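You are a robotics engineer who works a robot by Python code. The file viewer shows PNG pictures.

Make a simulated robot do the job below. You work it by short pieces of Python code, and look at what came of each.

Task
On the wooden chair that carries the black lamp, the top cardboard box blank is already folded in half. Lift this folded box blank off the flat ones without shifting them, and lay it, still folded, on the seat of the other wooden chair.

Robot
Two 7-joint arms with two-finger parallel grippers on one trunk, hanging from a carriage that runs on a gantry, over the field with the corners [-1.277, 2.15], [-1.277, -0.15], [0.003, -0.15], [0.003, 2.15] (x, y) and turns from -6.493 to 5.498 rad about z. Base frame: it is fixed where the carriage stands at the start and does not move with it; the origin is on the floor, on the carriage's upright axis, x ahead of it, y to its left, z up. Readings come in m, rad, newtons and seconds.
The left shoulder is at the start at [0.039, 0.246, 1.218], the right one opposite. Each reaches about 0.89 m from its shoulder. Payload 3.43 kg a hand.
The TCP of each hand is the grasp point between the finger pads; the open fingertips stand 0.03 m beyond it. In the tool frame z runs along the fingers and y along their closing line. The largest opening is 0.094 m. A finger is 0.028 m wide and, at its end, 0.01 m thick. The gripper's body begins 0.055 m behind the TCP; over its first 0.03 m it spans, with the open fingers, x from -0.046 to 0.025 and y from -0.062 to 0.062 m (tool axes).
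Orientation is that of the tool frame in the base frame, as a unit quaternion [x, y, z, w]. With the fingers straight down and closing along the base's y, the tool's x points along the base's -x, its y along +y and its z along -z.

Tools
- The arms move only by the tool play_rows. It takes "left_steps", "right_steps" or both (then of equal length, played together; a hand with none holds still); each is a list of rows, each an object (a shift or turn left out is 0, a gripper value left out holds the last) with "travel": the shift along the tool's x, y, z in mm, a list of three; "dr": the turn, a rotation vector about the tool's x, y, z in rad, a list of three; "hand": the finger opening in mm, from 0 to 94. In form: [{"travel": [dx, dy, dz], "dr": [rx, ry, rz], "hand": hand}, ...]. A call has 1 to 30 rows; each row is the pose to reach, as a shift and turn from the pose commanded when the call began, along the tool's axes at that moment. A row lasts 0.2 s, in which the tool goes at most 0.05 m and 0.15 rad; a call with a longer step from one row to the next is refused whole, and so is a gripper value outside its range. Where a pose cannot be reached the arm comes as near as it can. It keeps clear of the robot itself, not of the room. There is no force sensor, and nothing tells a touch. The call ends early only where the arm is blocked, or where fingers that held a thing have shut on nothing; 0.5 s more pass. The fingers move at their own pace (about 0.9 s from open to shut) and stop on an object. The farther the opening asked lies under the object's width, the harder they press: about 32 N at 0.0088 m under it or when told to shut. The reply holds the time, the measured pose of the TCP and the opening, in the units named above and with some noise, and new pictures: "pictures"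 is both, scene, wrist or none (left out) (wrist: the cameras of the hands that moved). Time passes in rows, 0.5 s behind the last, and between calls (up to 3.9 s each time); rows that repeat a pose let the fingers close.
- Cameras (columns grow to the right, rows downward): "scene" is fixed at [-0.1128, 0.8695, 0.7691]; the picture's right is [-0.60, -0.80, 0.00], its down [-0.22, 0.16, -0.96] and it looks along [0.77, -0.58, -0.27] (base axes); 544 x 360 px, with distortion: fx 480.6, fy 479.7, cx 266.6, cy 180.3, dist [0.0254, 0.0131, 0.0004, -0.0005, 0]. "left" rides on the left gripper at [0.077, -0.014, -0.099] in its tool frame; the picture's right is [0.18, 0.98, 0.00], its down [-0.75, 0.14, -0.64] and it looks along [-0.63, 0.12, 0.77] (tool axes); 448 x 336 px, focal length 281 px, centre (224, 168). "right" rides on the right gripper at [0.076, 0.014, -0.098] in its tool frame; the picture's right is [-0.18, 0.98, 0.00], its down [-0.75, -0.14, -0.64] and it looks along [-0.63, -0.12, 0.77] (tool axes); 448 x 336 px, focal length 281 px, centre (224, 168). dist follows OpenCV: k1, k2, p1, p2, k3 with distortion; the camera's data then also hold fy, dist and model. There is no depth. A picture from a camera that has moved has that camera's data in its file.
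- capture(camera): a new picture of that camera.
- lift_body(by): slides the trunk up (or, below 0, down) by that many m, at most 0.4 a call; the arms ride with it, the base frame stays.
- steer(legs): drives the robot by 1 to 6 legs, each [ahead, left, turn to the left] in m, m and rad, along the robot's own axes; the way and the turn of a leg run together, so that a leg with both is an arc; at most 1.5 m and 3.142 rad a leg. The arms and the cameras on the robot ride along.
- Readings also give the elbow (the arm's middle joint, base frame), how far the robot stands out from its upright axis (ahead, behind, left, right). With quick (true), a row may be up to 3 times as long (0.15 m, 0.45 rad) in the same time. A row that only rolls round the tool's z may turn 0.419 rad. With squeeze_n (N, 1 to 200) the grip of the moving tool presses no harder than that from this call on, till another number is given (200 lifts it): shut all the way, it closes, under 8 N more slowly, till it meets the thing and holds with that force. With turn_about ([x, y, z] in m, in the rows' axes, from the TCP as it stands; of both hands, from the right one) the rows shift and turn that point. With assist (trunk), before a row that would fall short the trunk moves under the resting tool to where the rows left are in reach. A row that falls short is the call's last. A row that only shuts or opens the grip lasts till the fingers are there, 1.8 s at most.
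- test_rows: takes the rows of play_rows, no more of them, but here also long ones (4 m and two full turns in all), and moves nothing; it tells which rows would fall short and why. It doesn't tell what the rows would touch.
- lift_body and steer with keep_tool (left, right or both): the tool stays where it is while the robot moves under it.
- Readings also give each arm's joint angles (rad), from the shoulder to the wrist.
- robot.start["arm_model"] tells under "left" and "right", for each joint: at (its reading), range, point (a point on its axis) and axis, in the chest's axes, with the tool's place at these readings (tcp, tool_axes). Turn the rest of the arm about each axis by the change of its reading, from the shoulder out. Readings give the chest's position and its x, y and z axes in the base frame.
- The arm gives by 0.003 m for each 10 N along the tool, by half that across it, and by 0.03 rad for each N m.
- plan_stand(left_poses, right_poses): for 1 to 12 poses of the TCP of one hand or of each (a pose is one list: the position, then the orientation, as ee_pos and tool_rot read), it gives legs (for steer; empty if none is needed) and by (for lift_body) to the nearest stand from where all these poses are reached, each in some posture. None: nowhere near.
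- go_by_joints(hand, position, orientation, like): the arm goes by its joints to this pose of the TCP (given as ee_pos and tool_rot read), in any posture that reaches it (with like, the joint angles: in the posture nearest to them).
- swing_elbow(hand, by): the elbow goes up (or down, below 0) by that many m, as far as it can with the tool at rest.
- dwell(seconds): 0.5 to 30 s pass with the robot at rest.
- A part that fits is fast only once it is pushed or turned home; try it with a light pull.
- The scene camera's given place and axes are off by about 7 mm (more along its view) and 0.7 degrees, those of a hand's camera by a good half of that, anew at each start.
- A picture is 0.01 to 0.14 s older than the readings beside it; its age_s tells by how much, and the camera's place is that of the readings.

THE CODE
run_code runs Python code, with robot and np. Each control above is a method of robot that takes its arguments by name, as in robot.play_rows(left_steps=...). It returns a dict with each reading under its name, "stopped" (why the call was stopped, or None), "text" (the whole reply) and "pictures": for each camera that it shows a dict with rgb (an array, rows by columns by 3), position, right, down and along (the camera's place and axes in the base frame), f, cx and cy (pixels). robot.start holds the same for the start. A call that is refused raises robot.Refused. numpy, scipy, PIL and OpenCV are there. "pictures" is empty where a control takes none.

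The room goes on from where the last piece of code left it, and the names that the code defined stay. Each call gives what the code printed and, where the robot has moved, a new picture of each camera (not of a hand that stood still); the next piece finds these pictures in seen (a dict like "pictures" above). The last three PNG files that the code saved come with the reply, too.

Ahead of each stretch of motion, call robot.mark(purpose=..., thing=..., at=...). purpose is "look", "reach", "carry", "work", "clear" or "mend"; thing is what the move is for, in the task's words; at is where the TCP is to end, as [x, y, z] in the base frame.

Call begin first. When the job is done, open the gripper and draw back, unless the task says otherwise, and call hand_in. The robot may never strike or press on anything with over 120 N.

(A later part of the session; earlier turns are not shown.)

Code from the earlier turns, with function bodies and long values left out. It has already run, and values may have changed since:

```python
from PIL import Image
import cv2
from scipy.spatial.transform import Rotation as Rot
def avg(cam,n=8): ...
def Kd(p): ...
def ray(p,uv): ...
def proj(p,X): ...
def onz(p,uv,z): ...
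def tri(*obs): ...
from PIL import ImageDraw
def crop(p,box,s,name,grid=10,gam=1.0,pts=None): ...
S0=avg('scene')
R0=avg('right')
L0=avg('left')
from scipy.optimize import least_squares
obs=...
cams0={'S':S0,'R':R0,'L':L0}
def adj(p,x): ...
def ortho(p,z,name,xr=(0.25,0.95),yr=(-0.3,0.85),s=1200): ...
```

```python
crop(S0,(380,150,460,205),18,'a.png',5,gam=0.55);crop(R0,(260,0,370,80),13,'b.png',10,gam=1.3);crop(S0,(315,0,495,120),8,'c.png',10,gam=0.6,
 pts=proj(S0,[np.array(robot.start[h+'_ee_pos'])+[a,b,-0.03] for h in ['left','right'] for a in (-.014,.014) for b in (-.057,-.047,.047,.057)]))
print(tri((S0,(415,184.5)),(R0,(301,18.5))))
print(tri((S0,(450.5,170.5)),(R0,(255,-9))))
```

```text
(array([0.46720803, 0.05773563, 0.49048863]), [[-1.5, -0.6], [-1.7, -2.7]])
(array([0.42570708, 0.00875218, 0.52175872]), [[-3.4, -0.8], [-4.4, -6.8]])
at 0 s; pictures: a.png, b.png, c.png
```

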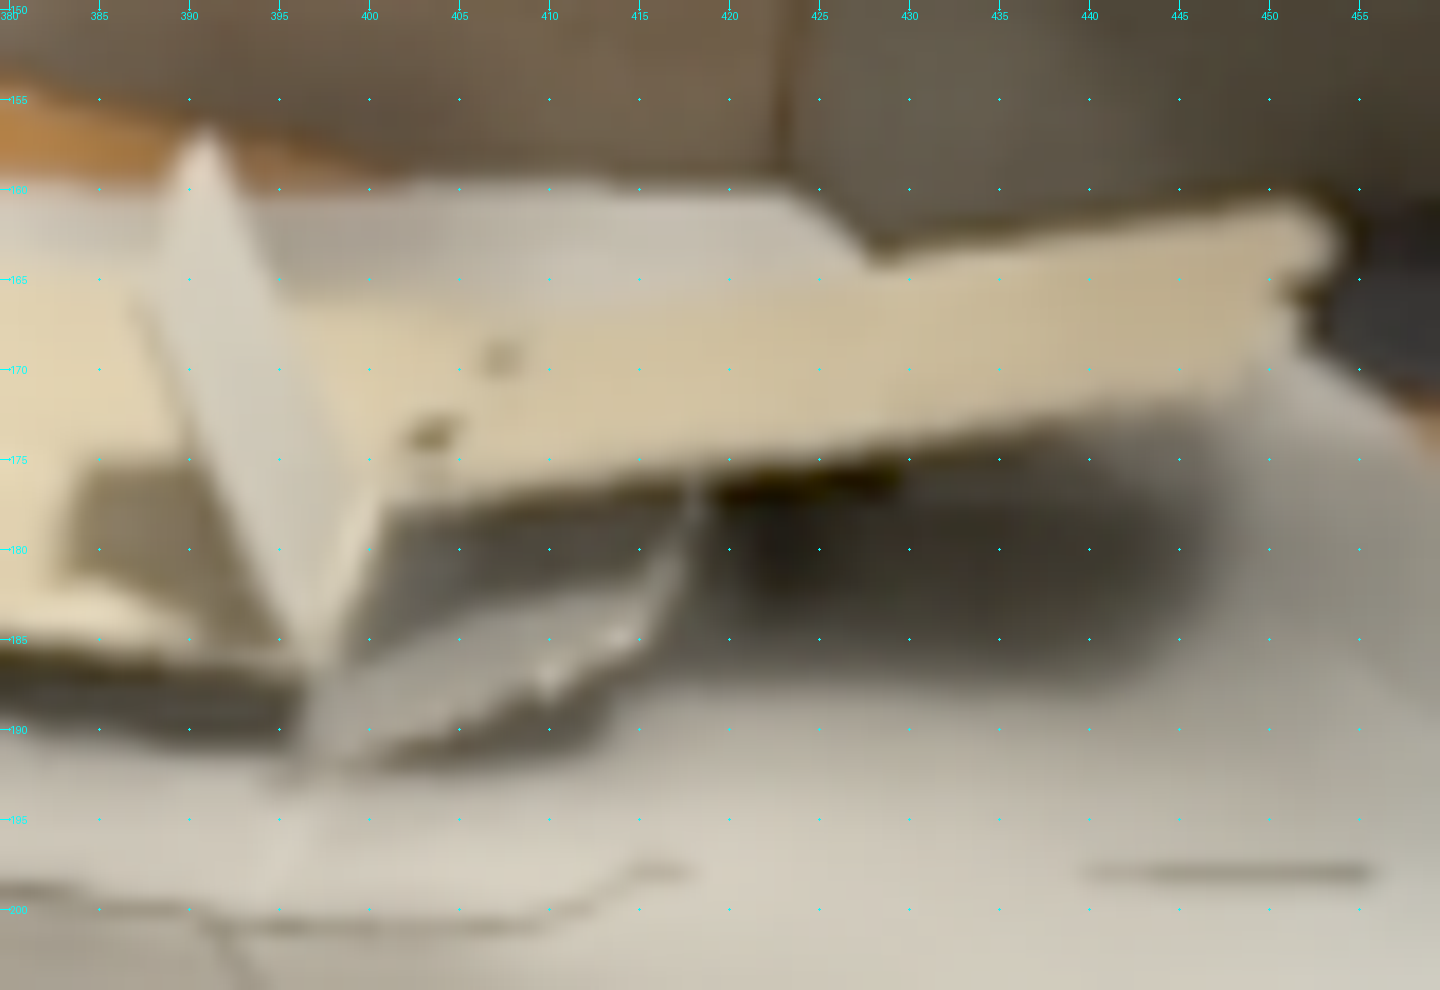

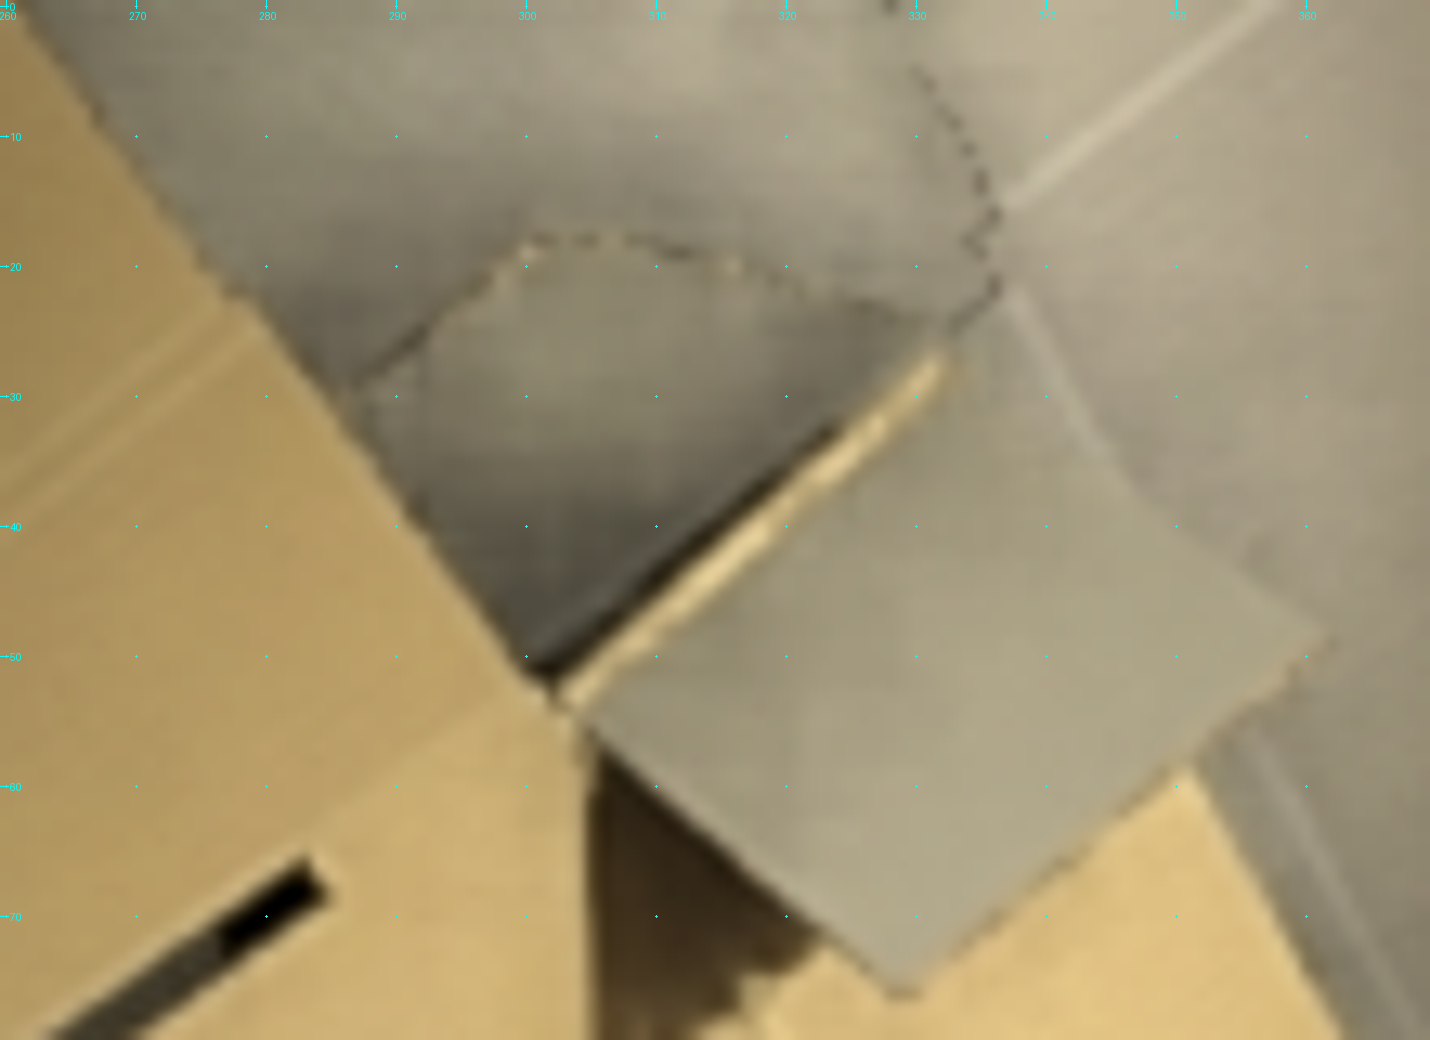

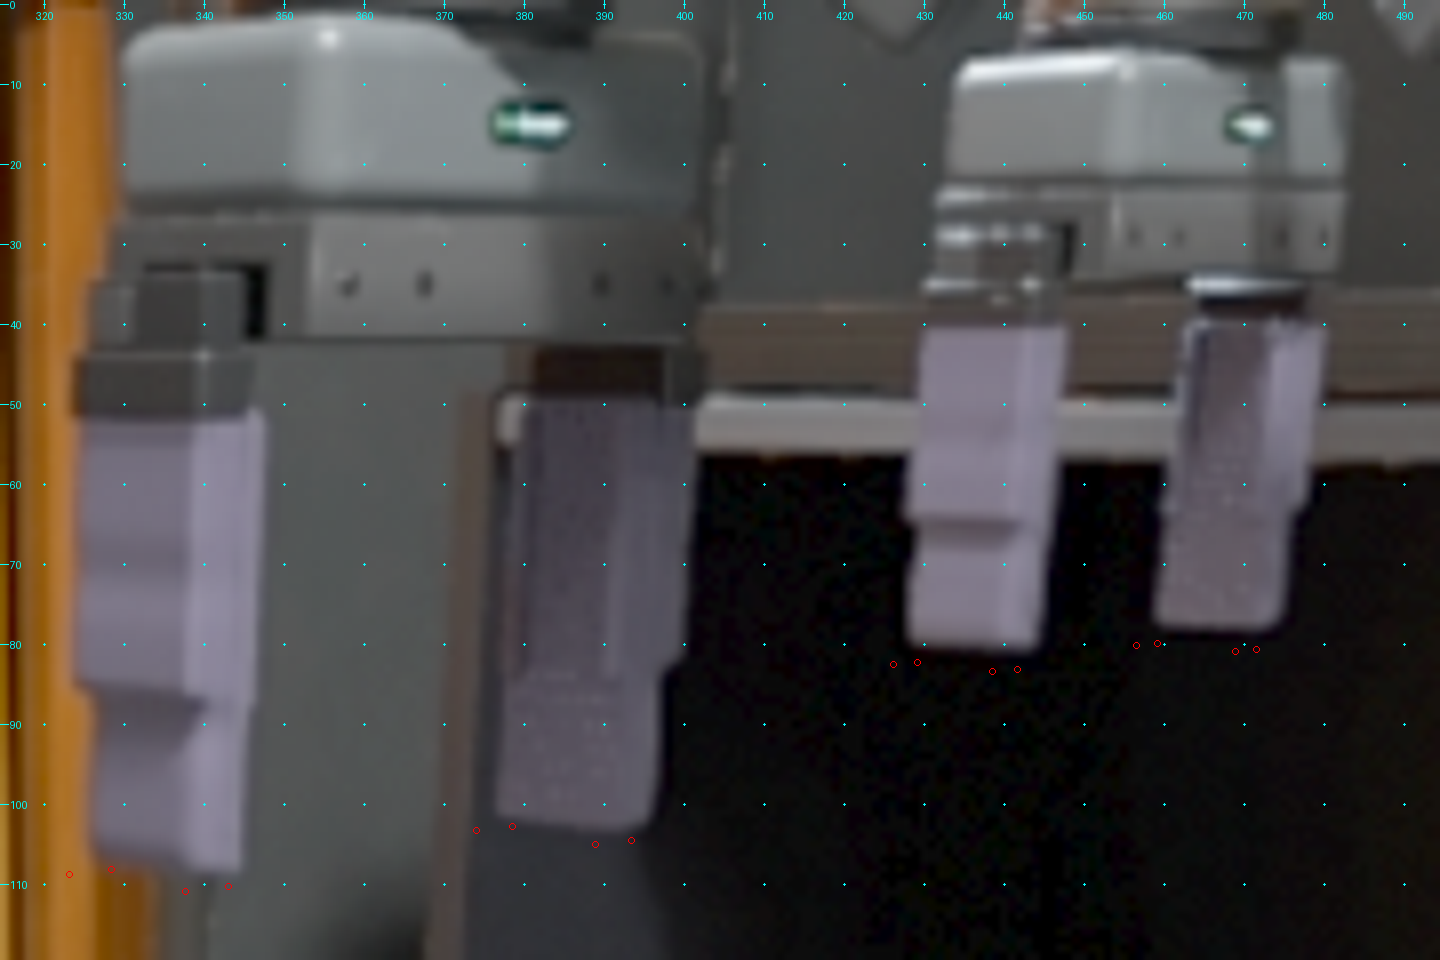

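```python
st=robot.start
def tips(h,p,w=.047):
    return proj(p,[np.array(st[h+'_ee_pos'])+[a,b,-0.03] for a in (-.014,.014) for b in (-w-.01,-w,w,w+.01)])
crop(R0,(20,70,448,290),4,'a.png',20,gam=.6,pts=tips('right',R0));crop(L0,(0,70,448,310),4,'b.png',20,gam=.5,pts=tips('left',L0))
def Rtool(head,pitch,roll=0):
    h,p=np.radians([head,pitch]);z=np.array([np.cos(h)*np.cos(p),np.sin(h)*np.cos(p),-np.sin(p)]);x=np.array([-np.sin(h),np.cos(h),0]);y=np.cross(z,x)
    return Rot.from_matrix(np.c_[x,y,z])*Rot.from_rotvec([0,0,np.radians(roll)])
def fk(h,q,chest=(0,0,1.2183),yaw=0):
    m=st['arm_model'][h];R=Rot.from_rotvec([0,0,yaw]).as_matrix();t=np.array(chest,float);pts=[]
    for i in range(7):
        P=np.array(m['point'][i]);pts.append(R@P+t);Ri=Rot.from_rotvec(np.array(m['axis'][i])*(q[i]-m['at'][i])).as_matrix()
        t=t+R@(P-Ri@P);R=R@Ri
    return R@np.array(m['tcp'])+t,R@np.array(m['tool_axes']).T,np.array(pts)
def ik(h,p,R,q0,chest=(0,0,1.2183),yaw=0):
    rg=np.array(st['arm_model'][h]['range'])
    def f(q):
        a,B,_=fk(h,q,chest,yaw);return np.r_[(a-p)*100,(Rot.from_matrix(B)*R.inv()).as_rotvec()*20,(q-q0)*.05]
    r=least_squares(f,np.clip(q0,rg[:,0]+.06,rg[:,1]-.06),bounds=(rg[:,0]+.05,rg[:,1]-.05));return r.x,np.linalg.norm(r.fun[:6])
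q0=np.array(st['right_joint angles'])
for ch in [(0,0,1.218),(0,0,1.12),(0,0,1.05),(-.1,0,1.05),(-.1,-.1,1.05)]:
  for p in [(0.40,-0.05,0.56),(0.48,0,0.505),(0.48,0,0.62)]:
    q,e=ik('right',np.array(p),Rtool(30,25),q0,ch);print(ch,p,q.round(2),round(e,3),fk('right',q,ch)[2][3].round(2))
print(robot.plan_stand(right_poses=[[0.48,0,0.505,*Rtool(30,25).as_quat()],[0.40,-0.05,0.56,*Rtool(30,25).as_quat()]])['text'])
```

```text
(0, 0, 1.218) (0.4, -0.05, 0.56) [-0.21 -0.25  0.2   1.07 -0.57  0.05  0.95] 0.0 [ 0.   -0.17  0.89]
(0, 0, 1.218) (0.48, 0, 0.505) [ 0.35 -0.18 -0.5   0.18 -0.    0.53  1.58] 1.032 [ 0.18 -0.17  0.92]
(0, 0, 1.218) (0.48, 0, 0.62) [-0.11 -0.34  0.12  1.16 -0.43 -0.12  0.99] 0.0 [ 0.04 -0.14  0.9 ]
(0, 0, 1.12) (0.4, -0.05, 0.56) [-0.41 -0.3   0.1   1.56 -0.53 -0.2   1.09] 0.0 [-0.06 -0.15  0.81]
(0, 0, 1.12) (0.48, 0, 0.505) [-0.07 -0.32  0.14  1.07 -0.43 -0.06  0.97] 0.0 [ 0.05 -0.14  0.8 ]
(0, 0, 1.12) (0.48, 0, 0.62) [-0.25 -0.35 -0.02  1.58 -0.37 -0.37  1.11] 0.0 [-0.01 -0.13  0.8 ]
(0, 0, 1.05) (0.4, -0.05, 0.56) [-0.49 -0.27  0.    1.82 -0.49 -0.35  1.2 ] 0.0 [-0.09 -0.15  0.75]
(0, 0, 1.05) (0.48, 0, 0.505) [-0.2  -0.35  0.04  1.4  -0.4  -0.26  1.06] 0.0 [ 0.01 -0.13  0.73]
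(0, 0, 1.05) (0.48, 0, 0.62) [-0.3  -0.35 -0.1   1.8  -0.32 -0.54  1.17] 0.0 [-0.02 -0.13  0.74]
(-0.1, 0, 1.05) (0.4, -0.05, 0.56) [-0.2  -0.35  0.14  1.6  -0.52 -0.44  1.15] 0.0 [-0.09 -0.13  0.73]
(-0.1, 0, 1.05) (0.48, 0, 0.505) [ 0.12 -0.35  0.16  1.08 -0.38 -0.25  1.02] 0.0 [ 0.01 -0.13  0.74]
(-0.1, 0, 1.05) (0.48, 0, 0.62) [ 0.01 -0.35 -0.01  1.52 -0.32 -0.55  1.19] 0.0 [-0.02 -0.13  0.73]
(-0.1, -0.1, 1.05) (0.4, -0.05, 0.56) [-0.18 -0.35 -0.16  1.49 -0.2  -0.35  1.12] 0.0 [-0.09 -0.22  0.73]
(-0.1, -0.1, 1.05) (0.48, 0, 0.505) [ 0.22 -0.35 -0.18  0.87 -0.1  -0.08  1.2 ] 0.0 [ 0.04 -0.22  0.75]
(-0.1, -0.1, 1.05) (0.48, 0, 0.62) [ 0.09 -0.35 -0.3   1.35 -0.03 -0.44  1.23] 0.0 [-0.   -0.22  0.74]
legs: []
by: -0.2
at 0 s; pictures: scene, a.png, b.png
```

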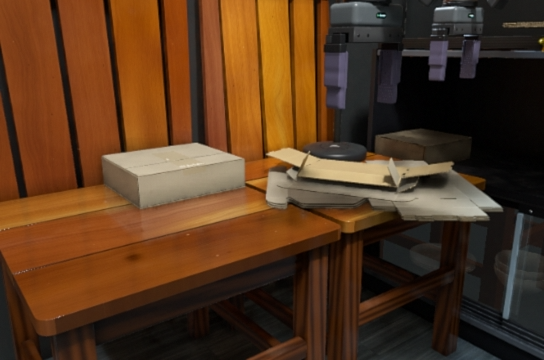

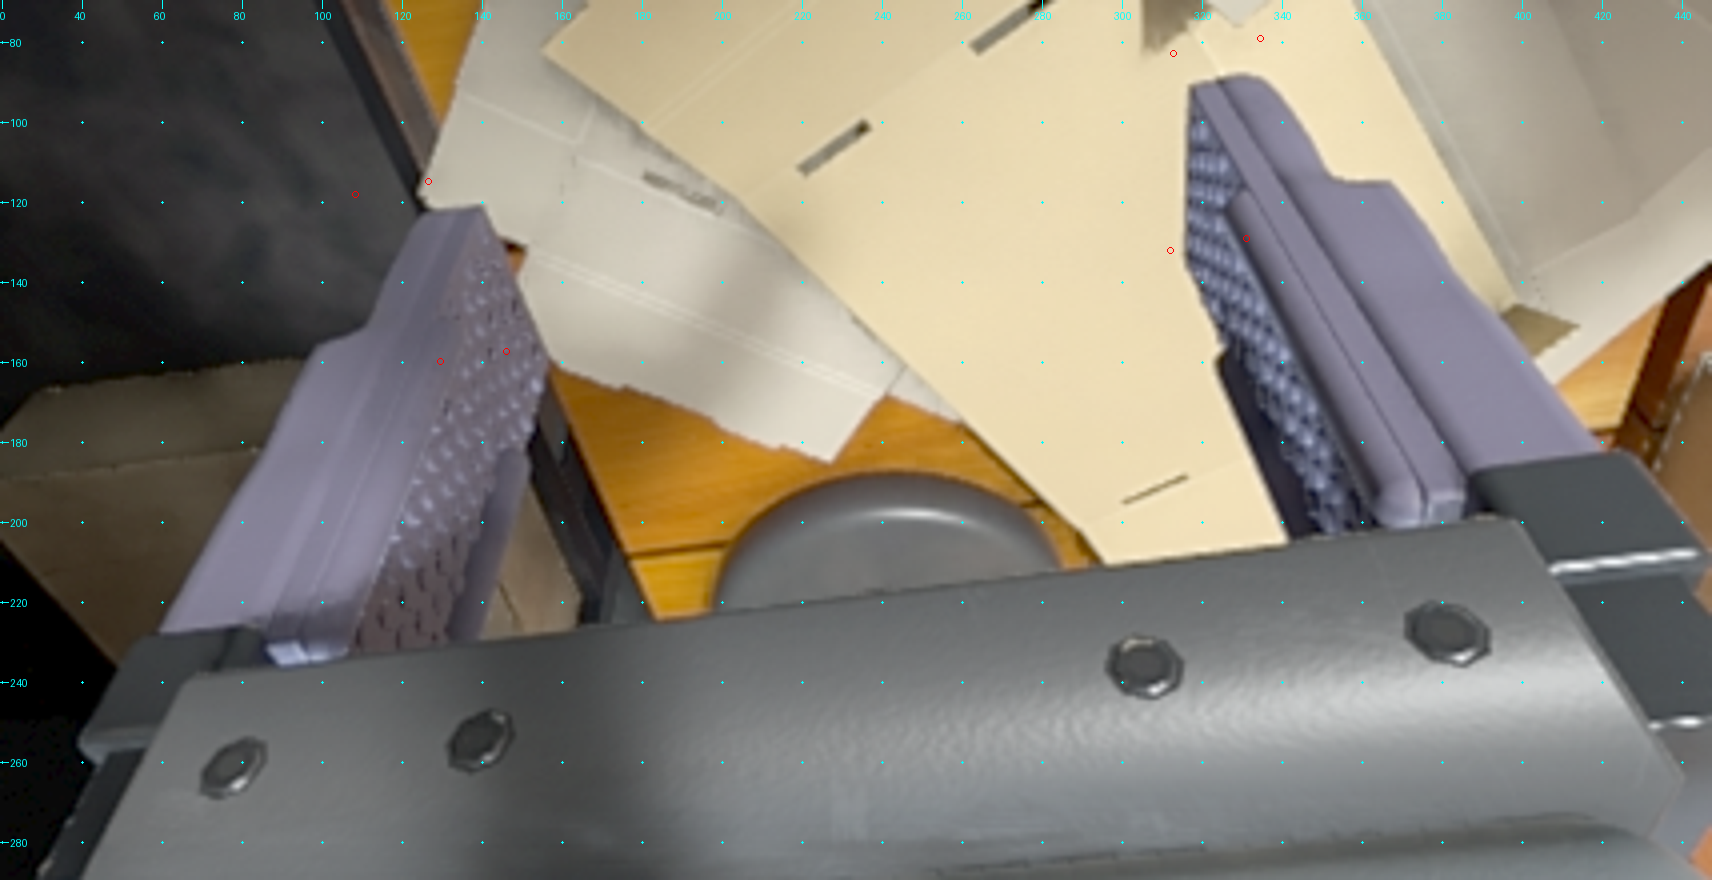

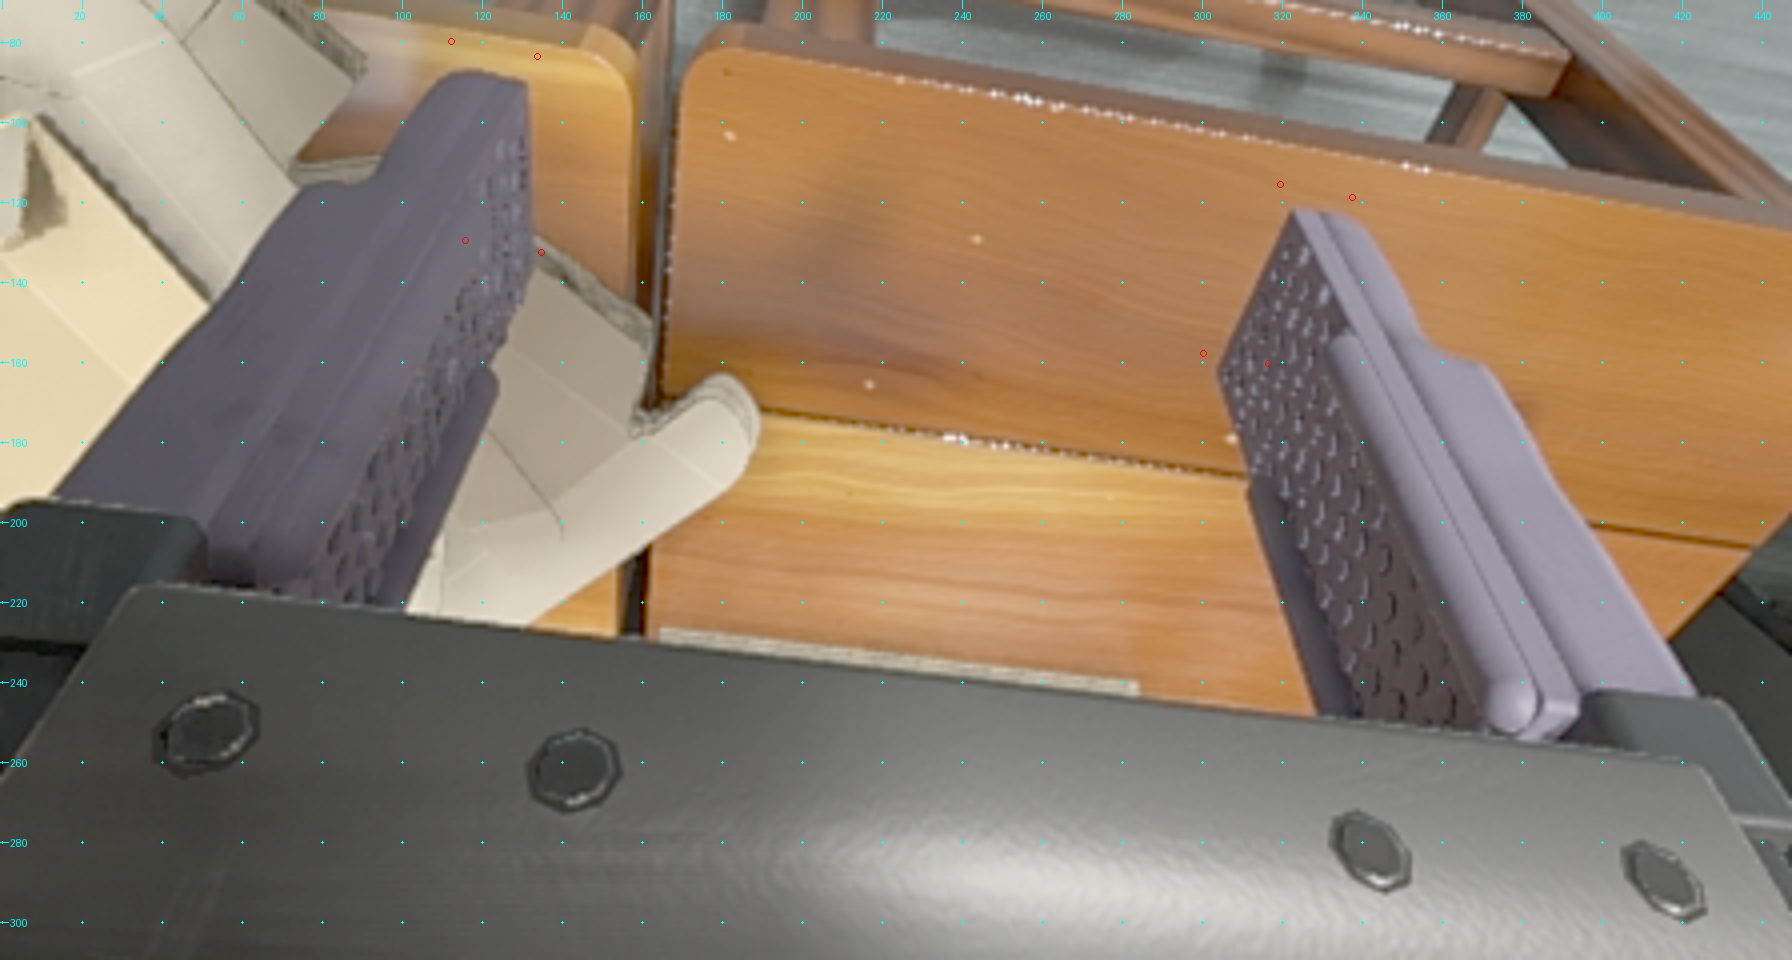

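```python
def pose(r,h): return np.array(r[h+'_ee_pos']),Rot.from_quat(r[h+'_tool_rot'])
def meanpose(h,n=10):
    rs=[robot.capture(camera=h) for _ in range(n)]
    return np.mean([r[h+'_ee_pos'] for r in rs],0),Rot.from_quat([r[h+'_tool_rot'] for r in rs]).mean()
PR0=meanpose('right');PL0=meanpose('left');print(PR0[0],PR0[1].as_quat(),PL0[0],PL0[1].as_quat())
def intool(p,P):
    q=dict(p);Ri=P[1].inv();q['position']=Ri.apply(np.array(p['position'])-P[0])
    for k in ['right','down','along']:q[k]=Ri.apply(p[k])
    return q
def tobase(q,P):
    p=dict(q);p['position']=P[1].apply(q['position'])+P[0]
    for k in ['right','down','along']:p[k]=P[1].apply(q[k])
    return p
RT=intool(R0,PR0);LT=intool(L0,PL0);print(RT['position'],LT['position'])
obs['sflap']={'S':(414.7,185),'R':(300.5,18.3)}
obs['lowroot']={'S':(397.3,193.3),'L':(17,88.5),'R':(336.5,16)}
obs.pop('notch',None)
obs['boxL']={'S':(139.5,208),'L':(284,240)};obs['boxR']={'S':(244.5,185.5),'L':(164.5,226.3)}
views={'S':('S',None),'R':('R',PR0),'L':('L',PL0)}
sc_px={'R':[(77.7,261.3),(139.7,254.3),(305.7,235.7),(381.3,227.5)],'L':[(51,252.5),(143,262),(342,282.3),(415.3,289.7)]}
tip_px={'R':[(139.5,121),(156.5,161),(316.7,91),(315.5,134)],'L':[(131,90.5),(132.5,134),(323,122),(304,163)]}
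sc_S=[(PL0,[(397.7,35),(389.6,35),(367.5,35),(358,35.2)]),(PR0,[(480,29),(474.6,29),(461.8,29),(456.2,29)])]
tipS=[(PL0,(1,.047),(344.7,108.3)),(PL0,(-1,-.047),(376.3,102)),(PR0,(1,.047),(444.3,81)),(PR0,(-1,-.047),(458.7,78))]
extra=[]
def build(x):
    C={'S':adj(S0,x[:6]),'R':adj(RT,x[6:12]),'L':adj(LT,x[12:18])}
    return C,{k:(C[c] if P is None else tobase(C[c],P)) for k,(c,P) in views.items()}
def res(x):
    C,V=build(x);xs,y1,y2,zs,wt,zt=x[18:24];r=[]
    sc=np.array([[xs,-y2,zs],[xs,-y1,zs],[xs,y1,zs],[xs,y2,zs]]);tp=np.array([[wt,-.047,zt],[-wt,-.047,zt],[wt,.047,zt],[-wt,.047,zt]])
    for c in 'RL':
        r+=list(((proj(C[c],sc)-sc_px[c])/1.0).ravel());r+=list(((proj(C[c],tp)-tip_px[c])/1.0).ravel())
    for P,px in sc_S:r+=list(((proj(C['S'],P[1].apply(sc)+P[0])-px)/.5).ravel())
    for P,(s,y),px in tipS:r+=list(((proj(C['S'],P[1].apply([s*wt,y,zt])+P[0])-px)/.7).ravel())
    Xs={}
    for n,o in obs.items():
        X,_=tri(*[(V[c],uv) for c,uv in o.items()]);Xs[n]=X
        for c,uv in o.items():r+=list((proj(V[c],X)[0]-uv)/.7)
    zz=np.array([Xs[k][2] for k in ['dot1','dot2','dot3','dot4','boxL','boxR']]);r+=list((zz-zz.mean())/.001)
    for f in extra:r+=list(f(Xs,V))
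    r+=list(x[:3]/.006)+list(x[3:6]/.009)+list(x[6:9]/.003)+list(x[9:12]/.005)+list(x[12:15]/.003)+list(x[15:18]/.005)+[(zt-.03)/.0007]
    return np.array(r)
x0=np.r_[np.zeros(18),.025,.024,.045,-.065,.012,.03]
sol=least_squares(res,x0,loss='soft_l1',x_scale=.003);print(sol.x.round(4),sol.cost);print(sol.fun[:56].round(1))
C,V=build(sol.x);PT={}
for n,o in obs.items():
    X,e=tri(*[(V[c],uv) for c,uv in o.items()]);PT[n]=X;print(n,X.round(4),e)
```

```text
Traceback (most recent call last):
  File "code7", line 6, in <module>
    PR0=meanpose('right');PL0=meanpose('left');print(PR0[0],PR0[1].as_quat(),PL0[0],PL0[1].as_quat())
  File "code7", line 5, in meanpose
    return np.mean([r[h+'_ee_pos'] for r in rs],0),Rot.from_quat([r[h+'_tool_rot'] for r in rs]).mean()
                    ~^^^^^^^^^^^^^
KeyError: 'right_ee_pos'
at 0 s; pictures: none, as the robot has not moved
```

```python
print(robot.capture(camera='right').keys())
PR0=pose(st,'right');PL0=pose(st,'left')
def intool(p,P):
    q=dict(p);Ri=P[1].inv();q['position']=Ri.apply(np.array(p['position'])-P[0])
    for k in ['right','down','along']:q[k]=Ri.apply(p[k])
    return q
def tobase(q,P):
    p=dict(q);p['position']=P[1].apply(q['position'])+P[0]
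    for k in ['right','down','along']:p[k]=P[1].apply(q[k])
    return p
RT=intool(R0,PR0);LT=intool(L0,PL0);print(RT['position'],LT['position'],R0['position'],L0['position'])
obs['sflap']={'S':(414.7,185),'R':(300.5,18.3)}
obs['lowroot']={'S':(397.3,193.3),'L':(17,88.5),'R':(336.5,16)}
obs.pop('notch',None)
obs['boxL']={'S':(139.5,208),'L':(284,240)};obs['boxR']={'S':(244.5,185.5),'L':(164.5,226.3)}
views={'S':('S',None),'R':('R',PR0),'L':('L',PL0)}
sc_px={'R':[(77.7,261.3),(139.7,254.3),(305.7,235.7),(381.3,227.5)],'L':[(51,252.5),(143,262),(342,282.3),(415.3,289.7)]}
tip_px={'R':[(139.5,121),(156.5,161),(316.7,91),(315.5,134)],'L':[(131,90.5),(132.5,134),(323,122),(304,163)]}
sc_S=[(PL0,[(397.7,35),(389.6,35),(367.5,35),(358,35.2)]),(PR0,[(480,29),(474.6,29),(461.8,29),(456.2,29)])]
tipS=[(PL0,(1,.047),(344.7,108.3)),(PL0,(-1,-.047),(376.3,102)),(PR0,(1,.047),(444.3,81)),(PR0,(-1,-.047),(458.7,78))]
extra=[]
def build(x):
    C={'S':adj(S0,x[:6]),'R':adj(RT,x[6:12]),'L':adj(LT,x[12:18])}
    return C,{k:(C[c] if P is None else tobase(C[c],P)) for k,(c,P) in views.items()}
def res(x):
    C,V=build(x);xs,y1,y2,zs,wt,zt=x[18:24];r=[]
    sc=np.array([[xs,-y2,zs],[xs,-y1,zs],[xs,y1,zs],[xs,y2,zs]]);tp=np.array([[wt,-.047,zt],[-wt,-.047,zt],[wt,.047,zt],[-wt,.047,zt]])
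    for c in 'RL':
        r+=list(((proj(C[c],sc)-sc_px[c])/1.0).ravel());r+=list(((proj(C[c],tp)-tip_px[c])/1.0).ravel())
    for P,px in sc_S:r+=list(((proj(C['S'],P[1].apply(sc)+P[0])-px)/.5).ravel())
    for P,(s,y),px in tipS:r+=list(((proj(C['S'],P[1].apply([s*wt,y,zt])+P[0])-px)/.7).ravel())
    Xs={}
    for n,o in obs.items():
        X,_=tri(*[(V[c],uv) for c,uv in o.items()]);Xs[n]=X
        for c,uv in o.items():r+=list((proj(V[c],X)[0]-uv)/.7)
    zz=np.array([Xs[k][2] for k in ['dot1','dot2','dot3','dot4','boxL','boxR']]);r+=list((zz-zz.mean())/.001)
    for f in extra:r+=list(f(Xs,V))
    r+=list(x[:3]/.006)+list(x[3:6]/.009)+list(x[6:9]/.003)+list(x[9:12]/.005)+list(x[12:15]/.003)+list(x[15:18]/.005)+[(zt-.03)/.0007]
    return np.array(r)
x0=np.r_[np.zeros(18),.025,.024,.045,-.065,.012,.03]
sol=least_squares(res,x0,loss='soft_l1',x_scale=.003,max_nfev=30);print(sol.x.round(4),sol.cost);print(sol.fun[:56].round(1))
C,V=build(sol.x);PT={}
for n,o in obs.items():
    X,e=tri(*[(V[c],uv) for c,uv in o.items()]);PT[n]=X;print(n,X.round(4),e)
```

```text
dict_keys(['stopped', 'text', 'taken', 'pictures'])
[ 0.0753  0.0155 -0.0984] [ 0.0761 -0.015  -0.0985] [ 0.3869 -0.0082  0.8221] [0.2812 0.3378 0.8111]
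[ 0.0037 -0.003   0.0029  0.0079  0.0065  0.0024  0.0072 -0.0035 -0.0057
 -0.0033 -0.0024  0.0016  0.0001  0.0012  0.0048  0.0076  0.0008  0.0102
  0.0235  0.0213  0.0388 -0.0626  0.0133  0.03  ] 31.790910445112672
[-0.3  0.3 -0.2  0.3  0.   0.   0.2 -0.4  0.9  0.   0.3 -2.2 -0.7 -0.2
 -0.5  0.4  0.1  0.4 -0.3  0.1 -0.3 -0.2 -0.  -0.2  1.3 -0.2  1.5  3.4
 -0.1 -0.5  0.1 -0.7  0.1  0.1 -0.6  0.1  0.2  0.2  0.3 -0.2 -0.7  0.4
  0.1  0.3  0.4  0.2  0.8  0.1 -0.3 -0.6  0.2 -2.1 -0.7 -2.2  0.9 -2.5]
wingfar [ 0.5013 -0.1189  0.4985] [[0.1, 0.0], [0.1, 0.0]]
slot1 [ 0.5606 -0.0388  0.4789] [[0.1, 0.1], [0.1, 0.1]]
slot2 [0.5234 0.0242 0.4875] [[0.1, 0.0], [0.1, 0.1]]
tipA [0.492  0.1067 0.543 ] [[1.0, 0.6], [1.3, 1.9]]
tipB [0.5233 0.0828 0.5152] [[-0.8, -0.5], [-0.9, -1.4]]
rootout [0.4835 0.0957 0.4816] [[-0.3, -0.1], [-0.0, 0.3], [-0.4, -0.8]]
rootin [0.5035 0.0599 0.4908] [[-0.1, -0.1], [-0.2, -0.2]]
farroot [0.671  0.2026 0.4808] [[-0.1, -0.1], [-0.2, -0.2]]
farslot [0.7469 0.07   0.4807] [[-0.0, -0.0], [-0.0, -0.0]]
farhinge [0.7699 0.0377 0.4759] [[0.2, 0.2], [0.2, 0.3]]
flatc [ 0.7173 -0.0688  0.4658] [[-0.1, -0.1], [-0.1, -0.2]]
dot1 [0.4649 0.3111 0.4592] [[0.1, 0.0], [0.0, 0.1]]
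dot2 [0.5647 0.375  0.4577] [[-0.0, -0.0], [-0.0, -0.0]]
dot3 [0.4903 0.4025 0.4585] [[-0.0, -0.0], [-0.0, -0.0]]
dot4 [0.5671 0.5283 0.4587] [[0.1, 0.2], [0.1, 0.2]]
flat2 [0.3985 0.1873 0.4662] [[-0.3, -0.0], [-0.4, -0.5]]
flat3 [0.4633 0.1926 0.467 ] [[0.1, 0.0], [0.1, 0.1]]
lowroot [0.4757 0.1031 0.4697] [[-0.3, 0.3], [-1.0, -0.2], [0.4, -0.1]]
lowout [0.4579 0.1397 0.4672] [[0.1, 0.0], [0.1, 0.1]]
sflap [0.4672 0.0594 0.4819] [[-0.0, -0.0], [-0.1, -0.1]]
boxL [0.7349 0.542  0.4589] [[0.2, 0.3], [0.1, 0.4]]
boxR [0.7348 0.2989 0.459 ] [[0.2, 0.3], [0.1, 0.4]]
at 0 s; pictures: none, as the robot has not moved
```

```python
def onplane(p,uv,n,d):
    o,v=ray(p,uv);n=np.array(n,float);return o+v*(d-n@o)/(n@v)
print('finger profile')
for uv in [(316.7,91),(326,88.5),(333,88.5),(338,92),(346,103),(352,114),(367,115),(378,131),(385,142),(400,158),(420,182),(430,183)]:
    print(uv,(onplane(C['R'],uv,(1,0,0),.0135)*1000).round(1))
for uv in [(66,239),(398,199),(447,263),(35,300)]:print('body',(onplane(C['R'],uv,(1,0,0),.021)*1000).round(1))
d=PT['farroot']-PT['rootout'];H=np.degrees(np.arctan2(d[1],d[0]));U=np.array([np.cos(np.radians(H)),np.sin(np.radians(H)),0]);Vv=np.array([-U[1],U[0],0]);Z=np.array([0,0,1.])
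O=U*(PT['slot2']@U)+Vv*(PT['farhinge']@Vv)
def uvz(X):return np.array([(X-O)@U,(X-O)@Vv,X[2]])
def W(u,v,z):return O+u*U+v*Vv+z*Z
print(H,O)
for n in PT:print(n,uvz(PT[n]).round(4))
def rows_to(P0,poses,hands=None):
    out=[]
    for i,(p,R) in enumerate(poses):
        r={'travel':(P0[1].inv().apply(np.array(p)-P0[0])*1000).tolist(),'dr':(P0[1].inv()*R).as_rotvec().tolist()}
        if hands is not None:r['hand']=float(hands[i])
        out.append(r)
    return out
def ease(n): 
    t=np.arange(1,n+1)/n;return .5*t+.5*(3*t*t-2*t**3)
def line(P0,P1,n,bulge=(0,0,0)):
    rv=(P0[1].inv()*P1[1]).as_rotvec()
    return [(P0[0]+(np.array(P1[0])-P0[0])*s+4*s*(1-s)*np.array(bulge),P0[1]*Rot.from_rotvec(rv*s)) for s in ease(n)]
Ppre=(W(-.145,.108,.525),Rtool(H,22));print(Ppre[0],(PR0[1].inv()*Ppre[1]).magnitude())
q=q0.copy()
for p,R in line((PR0[0]-[0,0,.12],PR0[1]),Ppre,10,(-.02,-.01,.015))+[(W(-.05,.108,.507),Rtool(H,22)),(W(-.05,.108,.65),Rtool(H,10))]:
    q,e=ik('right',p,R,q,(0,0,1.098));print(p.round(3),q.round(2),round(e,2),fk('right',q,(0,0,1.098))[2][5].round(2))
```

```text
finger profile
(316.7, 91) [13.5 47.2 29.5]
(326, 88.5) [13.5 52.  30.4]
(333, 88.5) [13.5 55.1 29.2]
(338, 92) [13.5 56.2 24.7]
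(346, 103) [13.5 56.2 13.1]
(352, 114) [13.5 55.5  3.2]
(367, 115) [13.5 60.7  0.6]
(378, 131) [ 13.5  60.1 -11.7]
(385, 142) [ 13.5  59.6 -19. ]
(400, 158) [ 13.5  60.4 -28.8]
(420, 182) [ 13.5  60.7 -40.8]
(430, 183) [ 13.5  63.1 -41.8]
body [ 21.  -48.4 -52.3]
body [ 21.   47.4 -52.7]
body [ 21.   48.7 -71.6]
body [ 21.  -48.3 -70.8]
29.68879673867438 [ 0.57809763 -0.07164215  0.        ]
wingfar [-0.0901 -0.003   0.4985]
slot1 [0.0011 0.0372 0.4789]
slot2 [0.     0.1104 0.4875]
tipA [0.0136 0.1976 0.543 ]
tipB [0.0289 0.1613 0.5152]
rootout [0.0008 0.1922 0.4816]
rootin [4.000e-04 1.512e-01 4.908e-01]
farroot [0.2166 0.1922 0.4808]
farslot [0.2168 0.0395 0.4807]
farhinge [ 0.2208 -0.      0.4759]
flatc [ 0.1223 -0.0665  0.4658]
dot1 [0.0912 0.3886 0.4592]
dot2 [0.2095 0.3947 0.4577]
dot3 [0.1585 0.4554 0.4585]
dot4 [0.2876 0.5266 0.4587]
flat2 [-0.0277  0.3139  0.4662]
flat3 [0.0311 0.2864 0.467 ]
lowroot [-0.0024  0.2025  0.4697]
lowout [3.000e-04 2.431e-01 4.672e-01]
sflap [-0.0314  0.1688  0.4819]
boxL [0.4402 0.4554 0.4589]
boxR [0.3197 0.2443 0.459 ]
[ 0.39864082 -0.04963636  0.525     ] 1.5430758466293553
[ 0.453 -0.028  0.602] [ 0.15 -0.12 -0.4   1.53 -0.13 -1.65  0.6 ] 0.0 [ 0.45 -0.04  0.79]
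[ 0.442 -0.033  0.599] [ 0.04 -0.13 -0.34  1.63 -0.12 -1.56  0.6 ] 0.0 [ 0.42 -0.06  0.79]
[ 0.43  -0.038  0.595] [-0.08 -0.17 -0.25  1.71 -0.13 -1.44  0.59] 0.0 [ 0.39 -0.09  0.78]
[ 0.42  -0.043  0.588] [-0.2  -0.27 -0.12  1.78 -0.19 -1.28  0.57] 0.0 [ 0.36 -0.11  0.76]
[ 0.41  -0.047  0.579] [-0.29 -0.35  0.02  1.79 -0.38 -1.1   0.67] 0.0 [ 0.33 -0.13  0.73]
[ 0.404 -0.049  0.569] [-0.34 -0.35  0.09  1.77 -0.53 -0.87  0.82] 0.0 [ 0.31 -0.14  0.71]
[ 0.4   -0.051  0.557] [-0.38 -0.35  0.13  1.71 -0.59 -0.65  0.91] 0.0 [ 0.28 -0.14  0.68]
[ 0.398 -0.051  0.545] [-0.39 -0.35  0.17  1.63 -0.61 -0.44  0.96] 0.0 [ 0.27 -0.14  0.64]
[ 0.398 -0.05   0.534] [-0.39 -0.35  0.19  1.54 -0.63 -0.26  0.99] 0.0 [ 0.25 -0.14  0.62]
[ 0.399 -0.05   0.525] [-0.37 -0.35  0.21  1.46 -0.64 -0.13  1.01] 0.0 [ 0.25 -0.14  0.6 ]
[ 0.481 -0.003  0.507] [-0.11 -0.35  0.17  1.15 -0.49 -0.08  0.96] 0.0 [ 0.33 -0.09  0.58]
[ 0.481 -0.003  0.65 ] [-0.28 -0.35  0.02  1.62 -0.53 -0.14  1.15] 0.0 [ 0.32 -0.1   0.68]
at 0 s; pictures: none, as the robot has not moved
```

```python
crop(S0,(330,0,544,360),4,'a.png',20,gam=.45);crop(R0,(0,0,240,336),4,'b.png',20,gam=.45)
```

```text
at 0 s; pictures: a.png, b.png
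```

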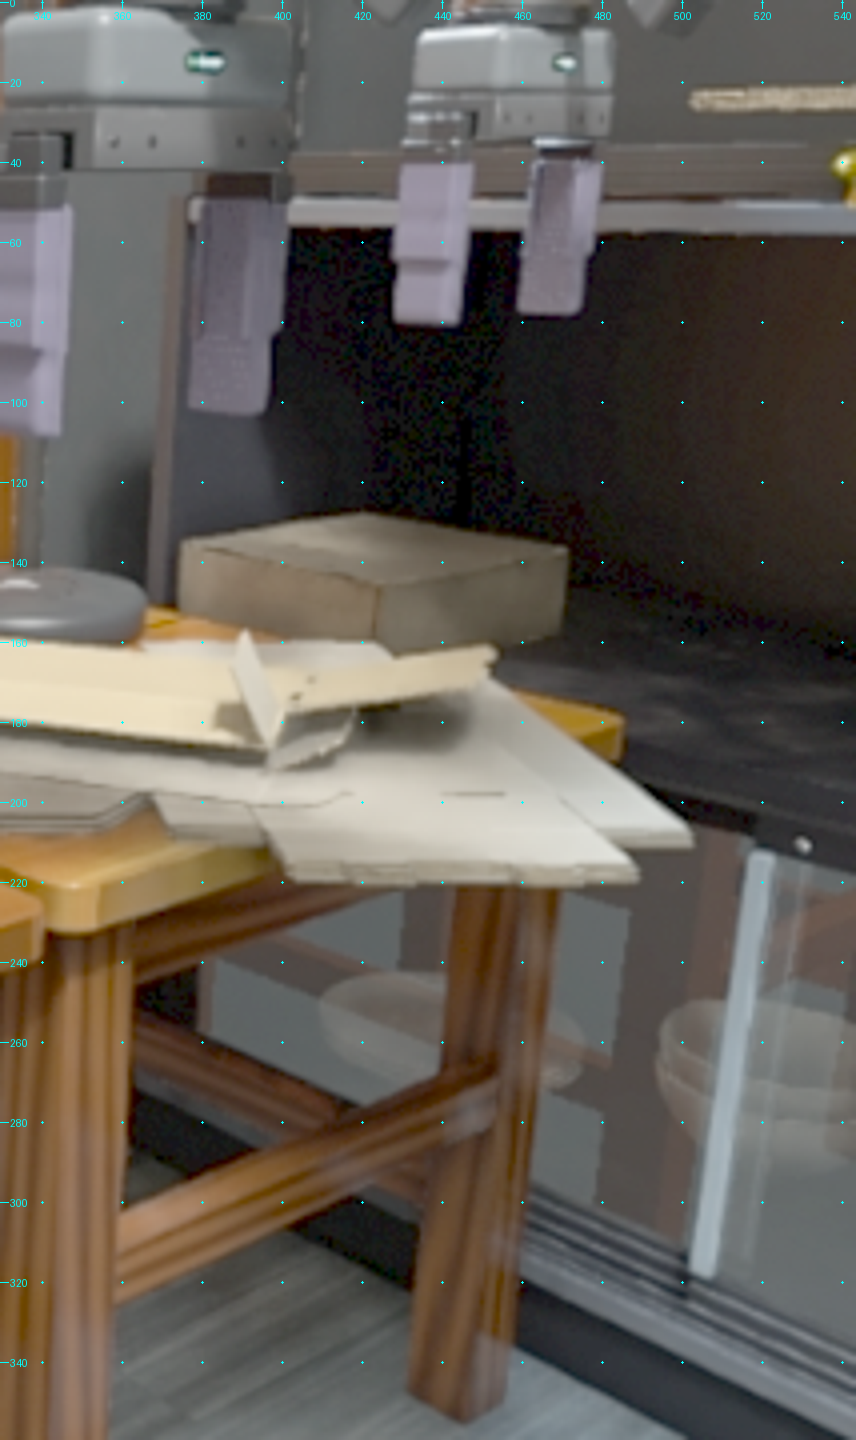

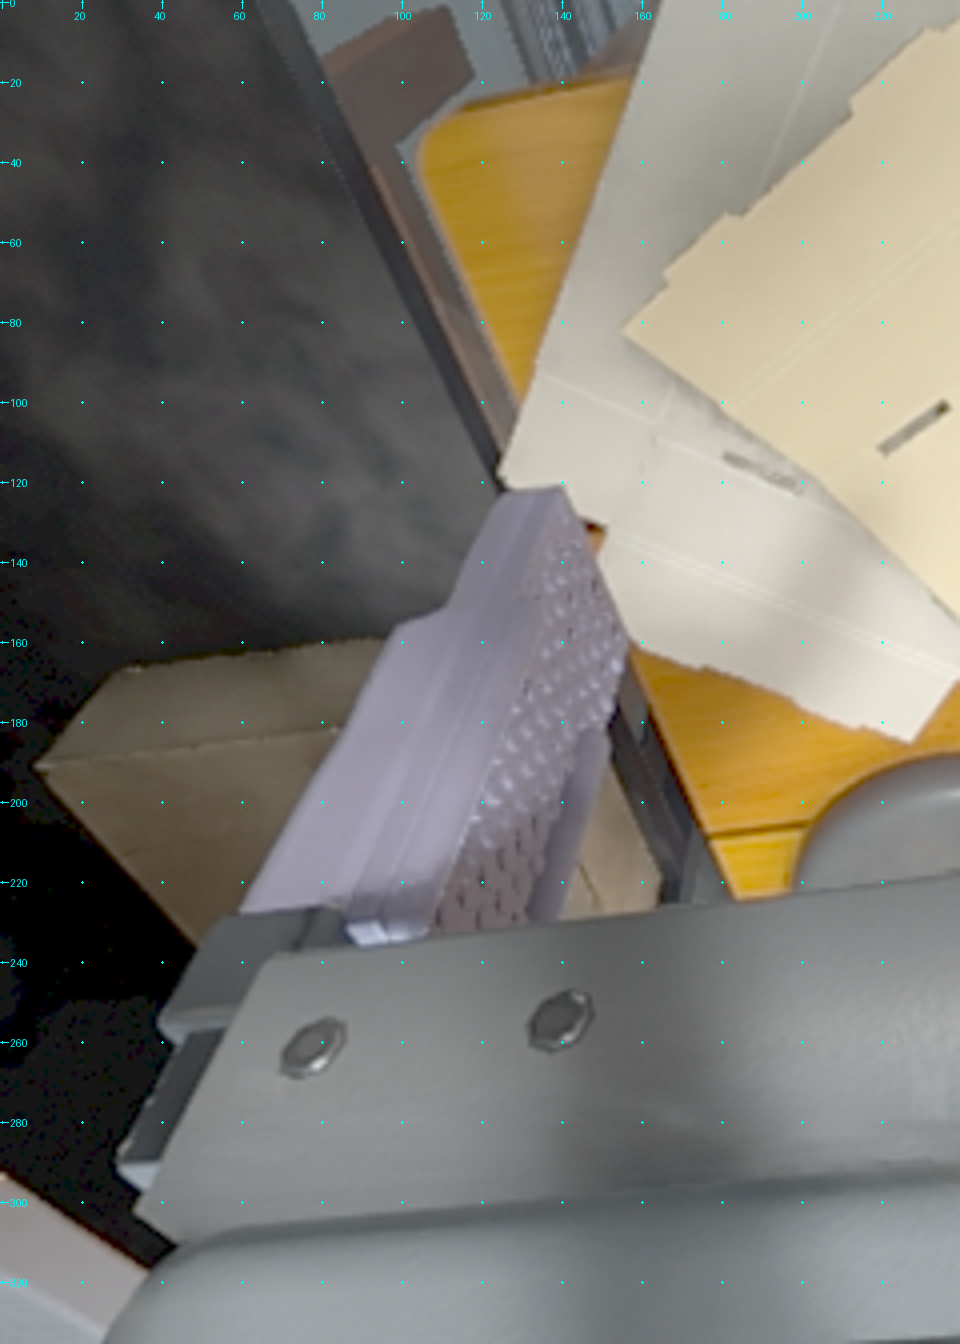

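```python
def xline(a,b):
    (o1,v1),(o2,v2)=ray(*a),ray(*b);t=np.linalg.solve(np.c_[v1[1:],-v2[1:]],(o2-o1)[1:]);return (o1+t[0]*v1).round(3),(o2+t[1]*v2).round(3)
print('shelf edge',xline((V['S'],(540,207)),(V['R'],(66,5))))
print('floor line',onz(V['S'],(500,359),0),onz(V['S'],(400,308),0))
print('top edge',xline((V['S'],(540,57.5)),(V['R'],(0,292))),xline((V['S'],(540,50)),(V['R'],(0,317))))
for y in(-.25,-.3,-.4):print('knob',onplane(V['S'],(541,40),(0,1,0),y),onplane(V['S'],(503,24),(0,1,0),y))
```

```text
shelf edge (array([ 0.343, -0.227,  0.408]), array([ 0.413, -0.227,  0.408]))
floor line [ 0.37358402 -0.21583881  0.        ] [ 0.67098883 -0.20667753  0.        ]
top edge (array([ 0.384, -0.207,  0.73 ]), array([ 0.545, -0.207,  0.73 ])) (array([ 0.384, -0.201,  0.745]), array([ 0.551, -0.201,  0.745]))
knob [ 0.40764386 -0.25        0.7640243 ] [ 0.4950076  -0.25        0.79912724]
knob [ 0.43078566 -0.3         0.76366865] [ 0.52206192 -0.3         0.80034365]
knob [ 0.47706928 -0.4         0.76295735] [ 0.57617054 -0.4         0.80277645]
at 0 s; pictures: none, as the robot has not moved
```

```python
robot.mark(purpose='reach',thing='folded box blank',at=Ppre[0].round(3).tolist())
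r=robot.steer(legs=[[0,0.18,0]],keep_tool='right');print(r['text'])
```

```text
t: 4.1
left_ee_pos: [0.3577, 0.5338, 0.7115]
left_tool_rot: [0.001, 1.0, 0.0, 0.0]
left_gripper_width: 0.0939
left_joint angles: [-0.161, -0.061, 0.332, 1.892, -0.035, -1.721, -0.302]
left_elbow: [0.0182, 0.4158, 0.8777]
right_ee_pos: [0.4617, -0.0237, 0.7236]
right_tool_rot: [0.001, 1.0, 0.0, 0.0]
right_gripper_width: 0.0937
right_joint angles: [0.098, -0.042, -0.026, 1.641, -0.236, -1.744, 0.264]
right_elbow: [0.1046, -0.051, 0.8838]
trunk travel left (down, up): [-0.451, 0.33]
robot x, y, heading: [0.0015, 0.1792, 0.003]
stands out: [0.51, 0.094, 0.415, 0.306]
chest position: [-0.0007, 0.18, 1.2183]
chest axes: [[1.0, -0.0016, 0.0], [0.0016, 1.0, -0.0001], [0.0, 0.0001, 1.0]]
at 4 s; pictures: scene, left
```

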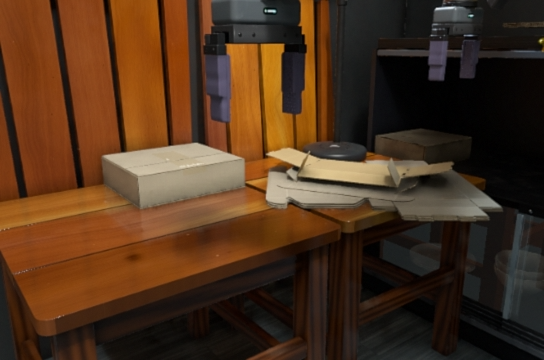

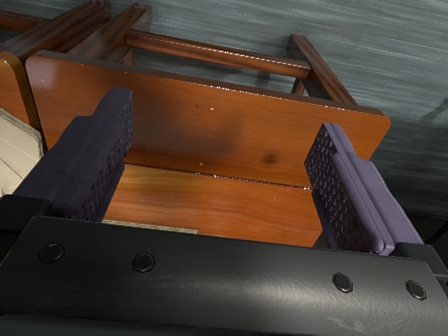

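```python
S1=avg('scene');L1=avg('left');PL1=pose(r,'left');r1=r
q=np.array(r['right_joint angles']);ch=(0,.18,1.218-.13);P=pose(r,'right')
for p,R in line((P[0]-[0,0,.13],P[1]),Ppre,14,(-.02,.02,.015))+[(W(-.05,.108,.507),Rtool(H,22)),(W(-.05,.108,.65),Rtool(H,10))]:
    q,e=ik('right',p,R,q,ch);J=fk('right',q,ch)[2];print(p.round(3),q.round(2),round(e,2),J[5].round(2),J[3].round(2))
```

```text
[ 0.456 -0.022  0.593] [ 0.06 -0.08  0.02  1.68 -0.23 -1.71  0.25] 0.0 [ 0.45 -0.03  0.78] [ 0.09 -0.04  0.75]
[ 0.448 -0.019  0.592] [ 0.01 -0.13  0.08  1.73 -0.22 -1.68  0.23] 0.0 [ 0.44 -0.04  0.78] [ 0.08 -0.02  0.75]
[ 0.44  -0.017  0.591] [-0.03 -0.21  0.16  1.77 -0.22 -1.63  0.2 ] 0.0 [ 0.42 -0.05  0.78] [ 0.06 -0.    0.75]
[ 0.432 -0.015  0.588] [-0.07 -0.31  0.27  1.82 -0.23 -1.57  0.15] 0.0 [ 0.4  -0.06  0.77] [0.05 0.03 0.76]
[ 0.424 -0.015  0.584] [ 0.04 -0.35  0.58  1.74 -1.25 -1.48  0.96] 0.0 [ 0.38 -0.07  0.76] [0.08 0.03 0.77]
[ 0.416 -0.015  0.58 ] [-0.   -0.35  0.62  1.76 -1.3  -1.34  1.03] 0.0 [ 0.36 -0.08  0.75] [0.06 0.03 0.76]
[ 0.41  -0.017  0.574] [-0.05 -0.35  0.66  1.76 -1.29 -1.19  1.05] 0.0 [ 0.33 -0.1   0.73] [0.05 0.03 0.76]
[ 0.405 -0.02   0.568] [-0.09 -0.35  0.69  1.75 -1.27 -1.03  1.06] 0.0 [ 0.31 -0.11  0.71] [0.03 0.03 0.76]
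[ 0.402 -0.024  0.56 ] [-0.12 -0.35  0.73  1.72 -1.25 -0.88  1.06] 0.0 [ 0.3  -0.11  0.69] [0.02 0.03 0.76]
[ 0.399 -0.029  0.553] [-0.14 -0.35  0.77  1.67 -1.23 -0.75  1.06] 0.0 [ 0.28 -0.12  0.67] [0.02 0.03 0.76]
[ 0.398 -0.034  0.545] [-0.14 -0.35  0.81  1.61 -1.23 -0.63  1.06] 0.0 [ 0.27 -0.13  0.65] [0.01 0.03 0.76]
[ 0.398 -0.04   0.537] [-0.13 -0.35  0.86  1.54 -1.23 -0.53  1.05] 0.0 [ 0.26 -0.13  0.63] [0.02 0.03 0.76]
[ 0.398 -0.045  0.53 ] [-0.12 -0.34  0.89  1.47 -1.24 -0.45  1.04] 0.0 [ 0.25 -0.13  0.61] [0.02 0.02 0.76]
[ 0.399 -0.05   0.525] [-0.11 -0.33  0.92  1.42 -1.24 -0.38  1.03] 0.0 [ 0.25 -0.14  0.6 ] [0.02 0.02 0.76]
[ 0.481 -0.003  0.507] [ 0.04 -0.33  0.82  1.2  -1.02 -0.39  0.88] 0.0 [ 0.33 -0.09  0.58] [0.07 0.02 0.76]
[ 0.481 -0.003  0.65 ] [-0.11 -0.35  0.65  1.66 -1.14 -0.29  1.29] 0.0 [ 0.32 -0.1   0.68] [0.03 0.03 0.76]
at 4 s; pictures: none, as the robot has not moved
```

```python
robot.mark(purpose='reach',thing='folded box blank',at=Ppre[0].round(3).tolist())
r=robot.lift_body(by=-0.13);print(r['stopped'],r['right_ee_pos'],r['right_elbow'])
P=pose(r,'right');n=14
rows=rows_to(P,line(P,Ppre,n,(-.02,.02,.015)),94+(44-94)*ease(n))
t=robot.test_rows(right_steps=rows);print(t['text'])
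```

```text
None [0.4631, -0.0228, 0.5938] [0.1067, -0.0513, 0.7557]
right hand would fall short: row 4, 5, 6, 7, 8, 9, 10, 11, 12, 13, 14 (row 4: the arm would meet the robot's body; short by 0.009 m and 0.122 rad; another posture of the arm reaches the last pose; with assist the robot looks for a place from which the rows are in reach)
at 6 s; pictures: scene, right, left
```

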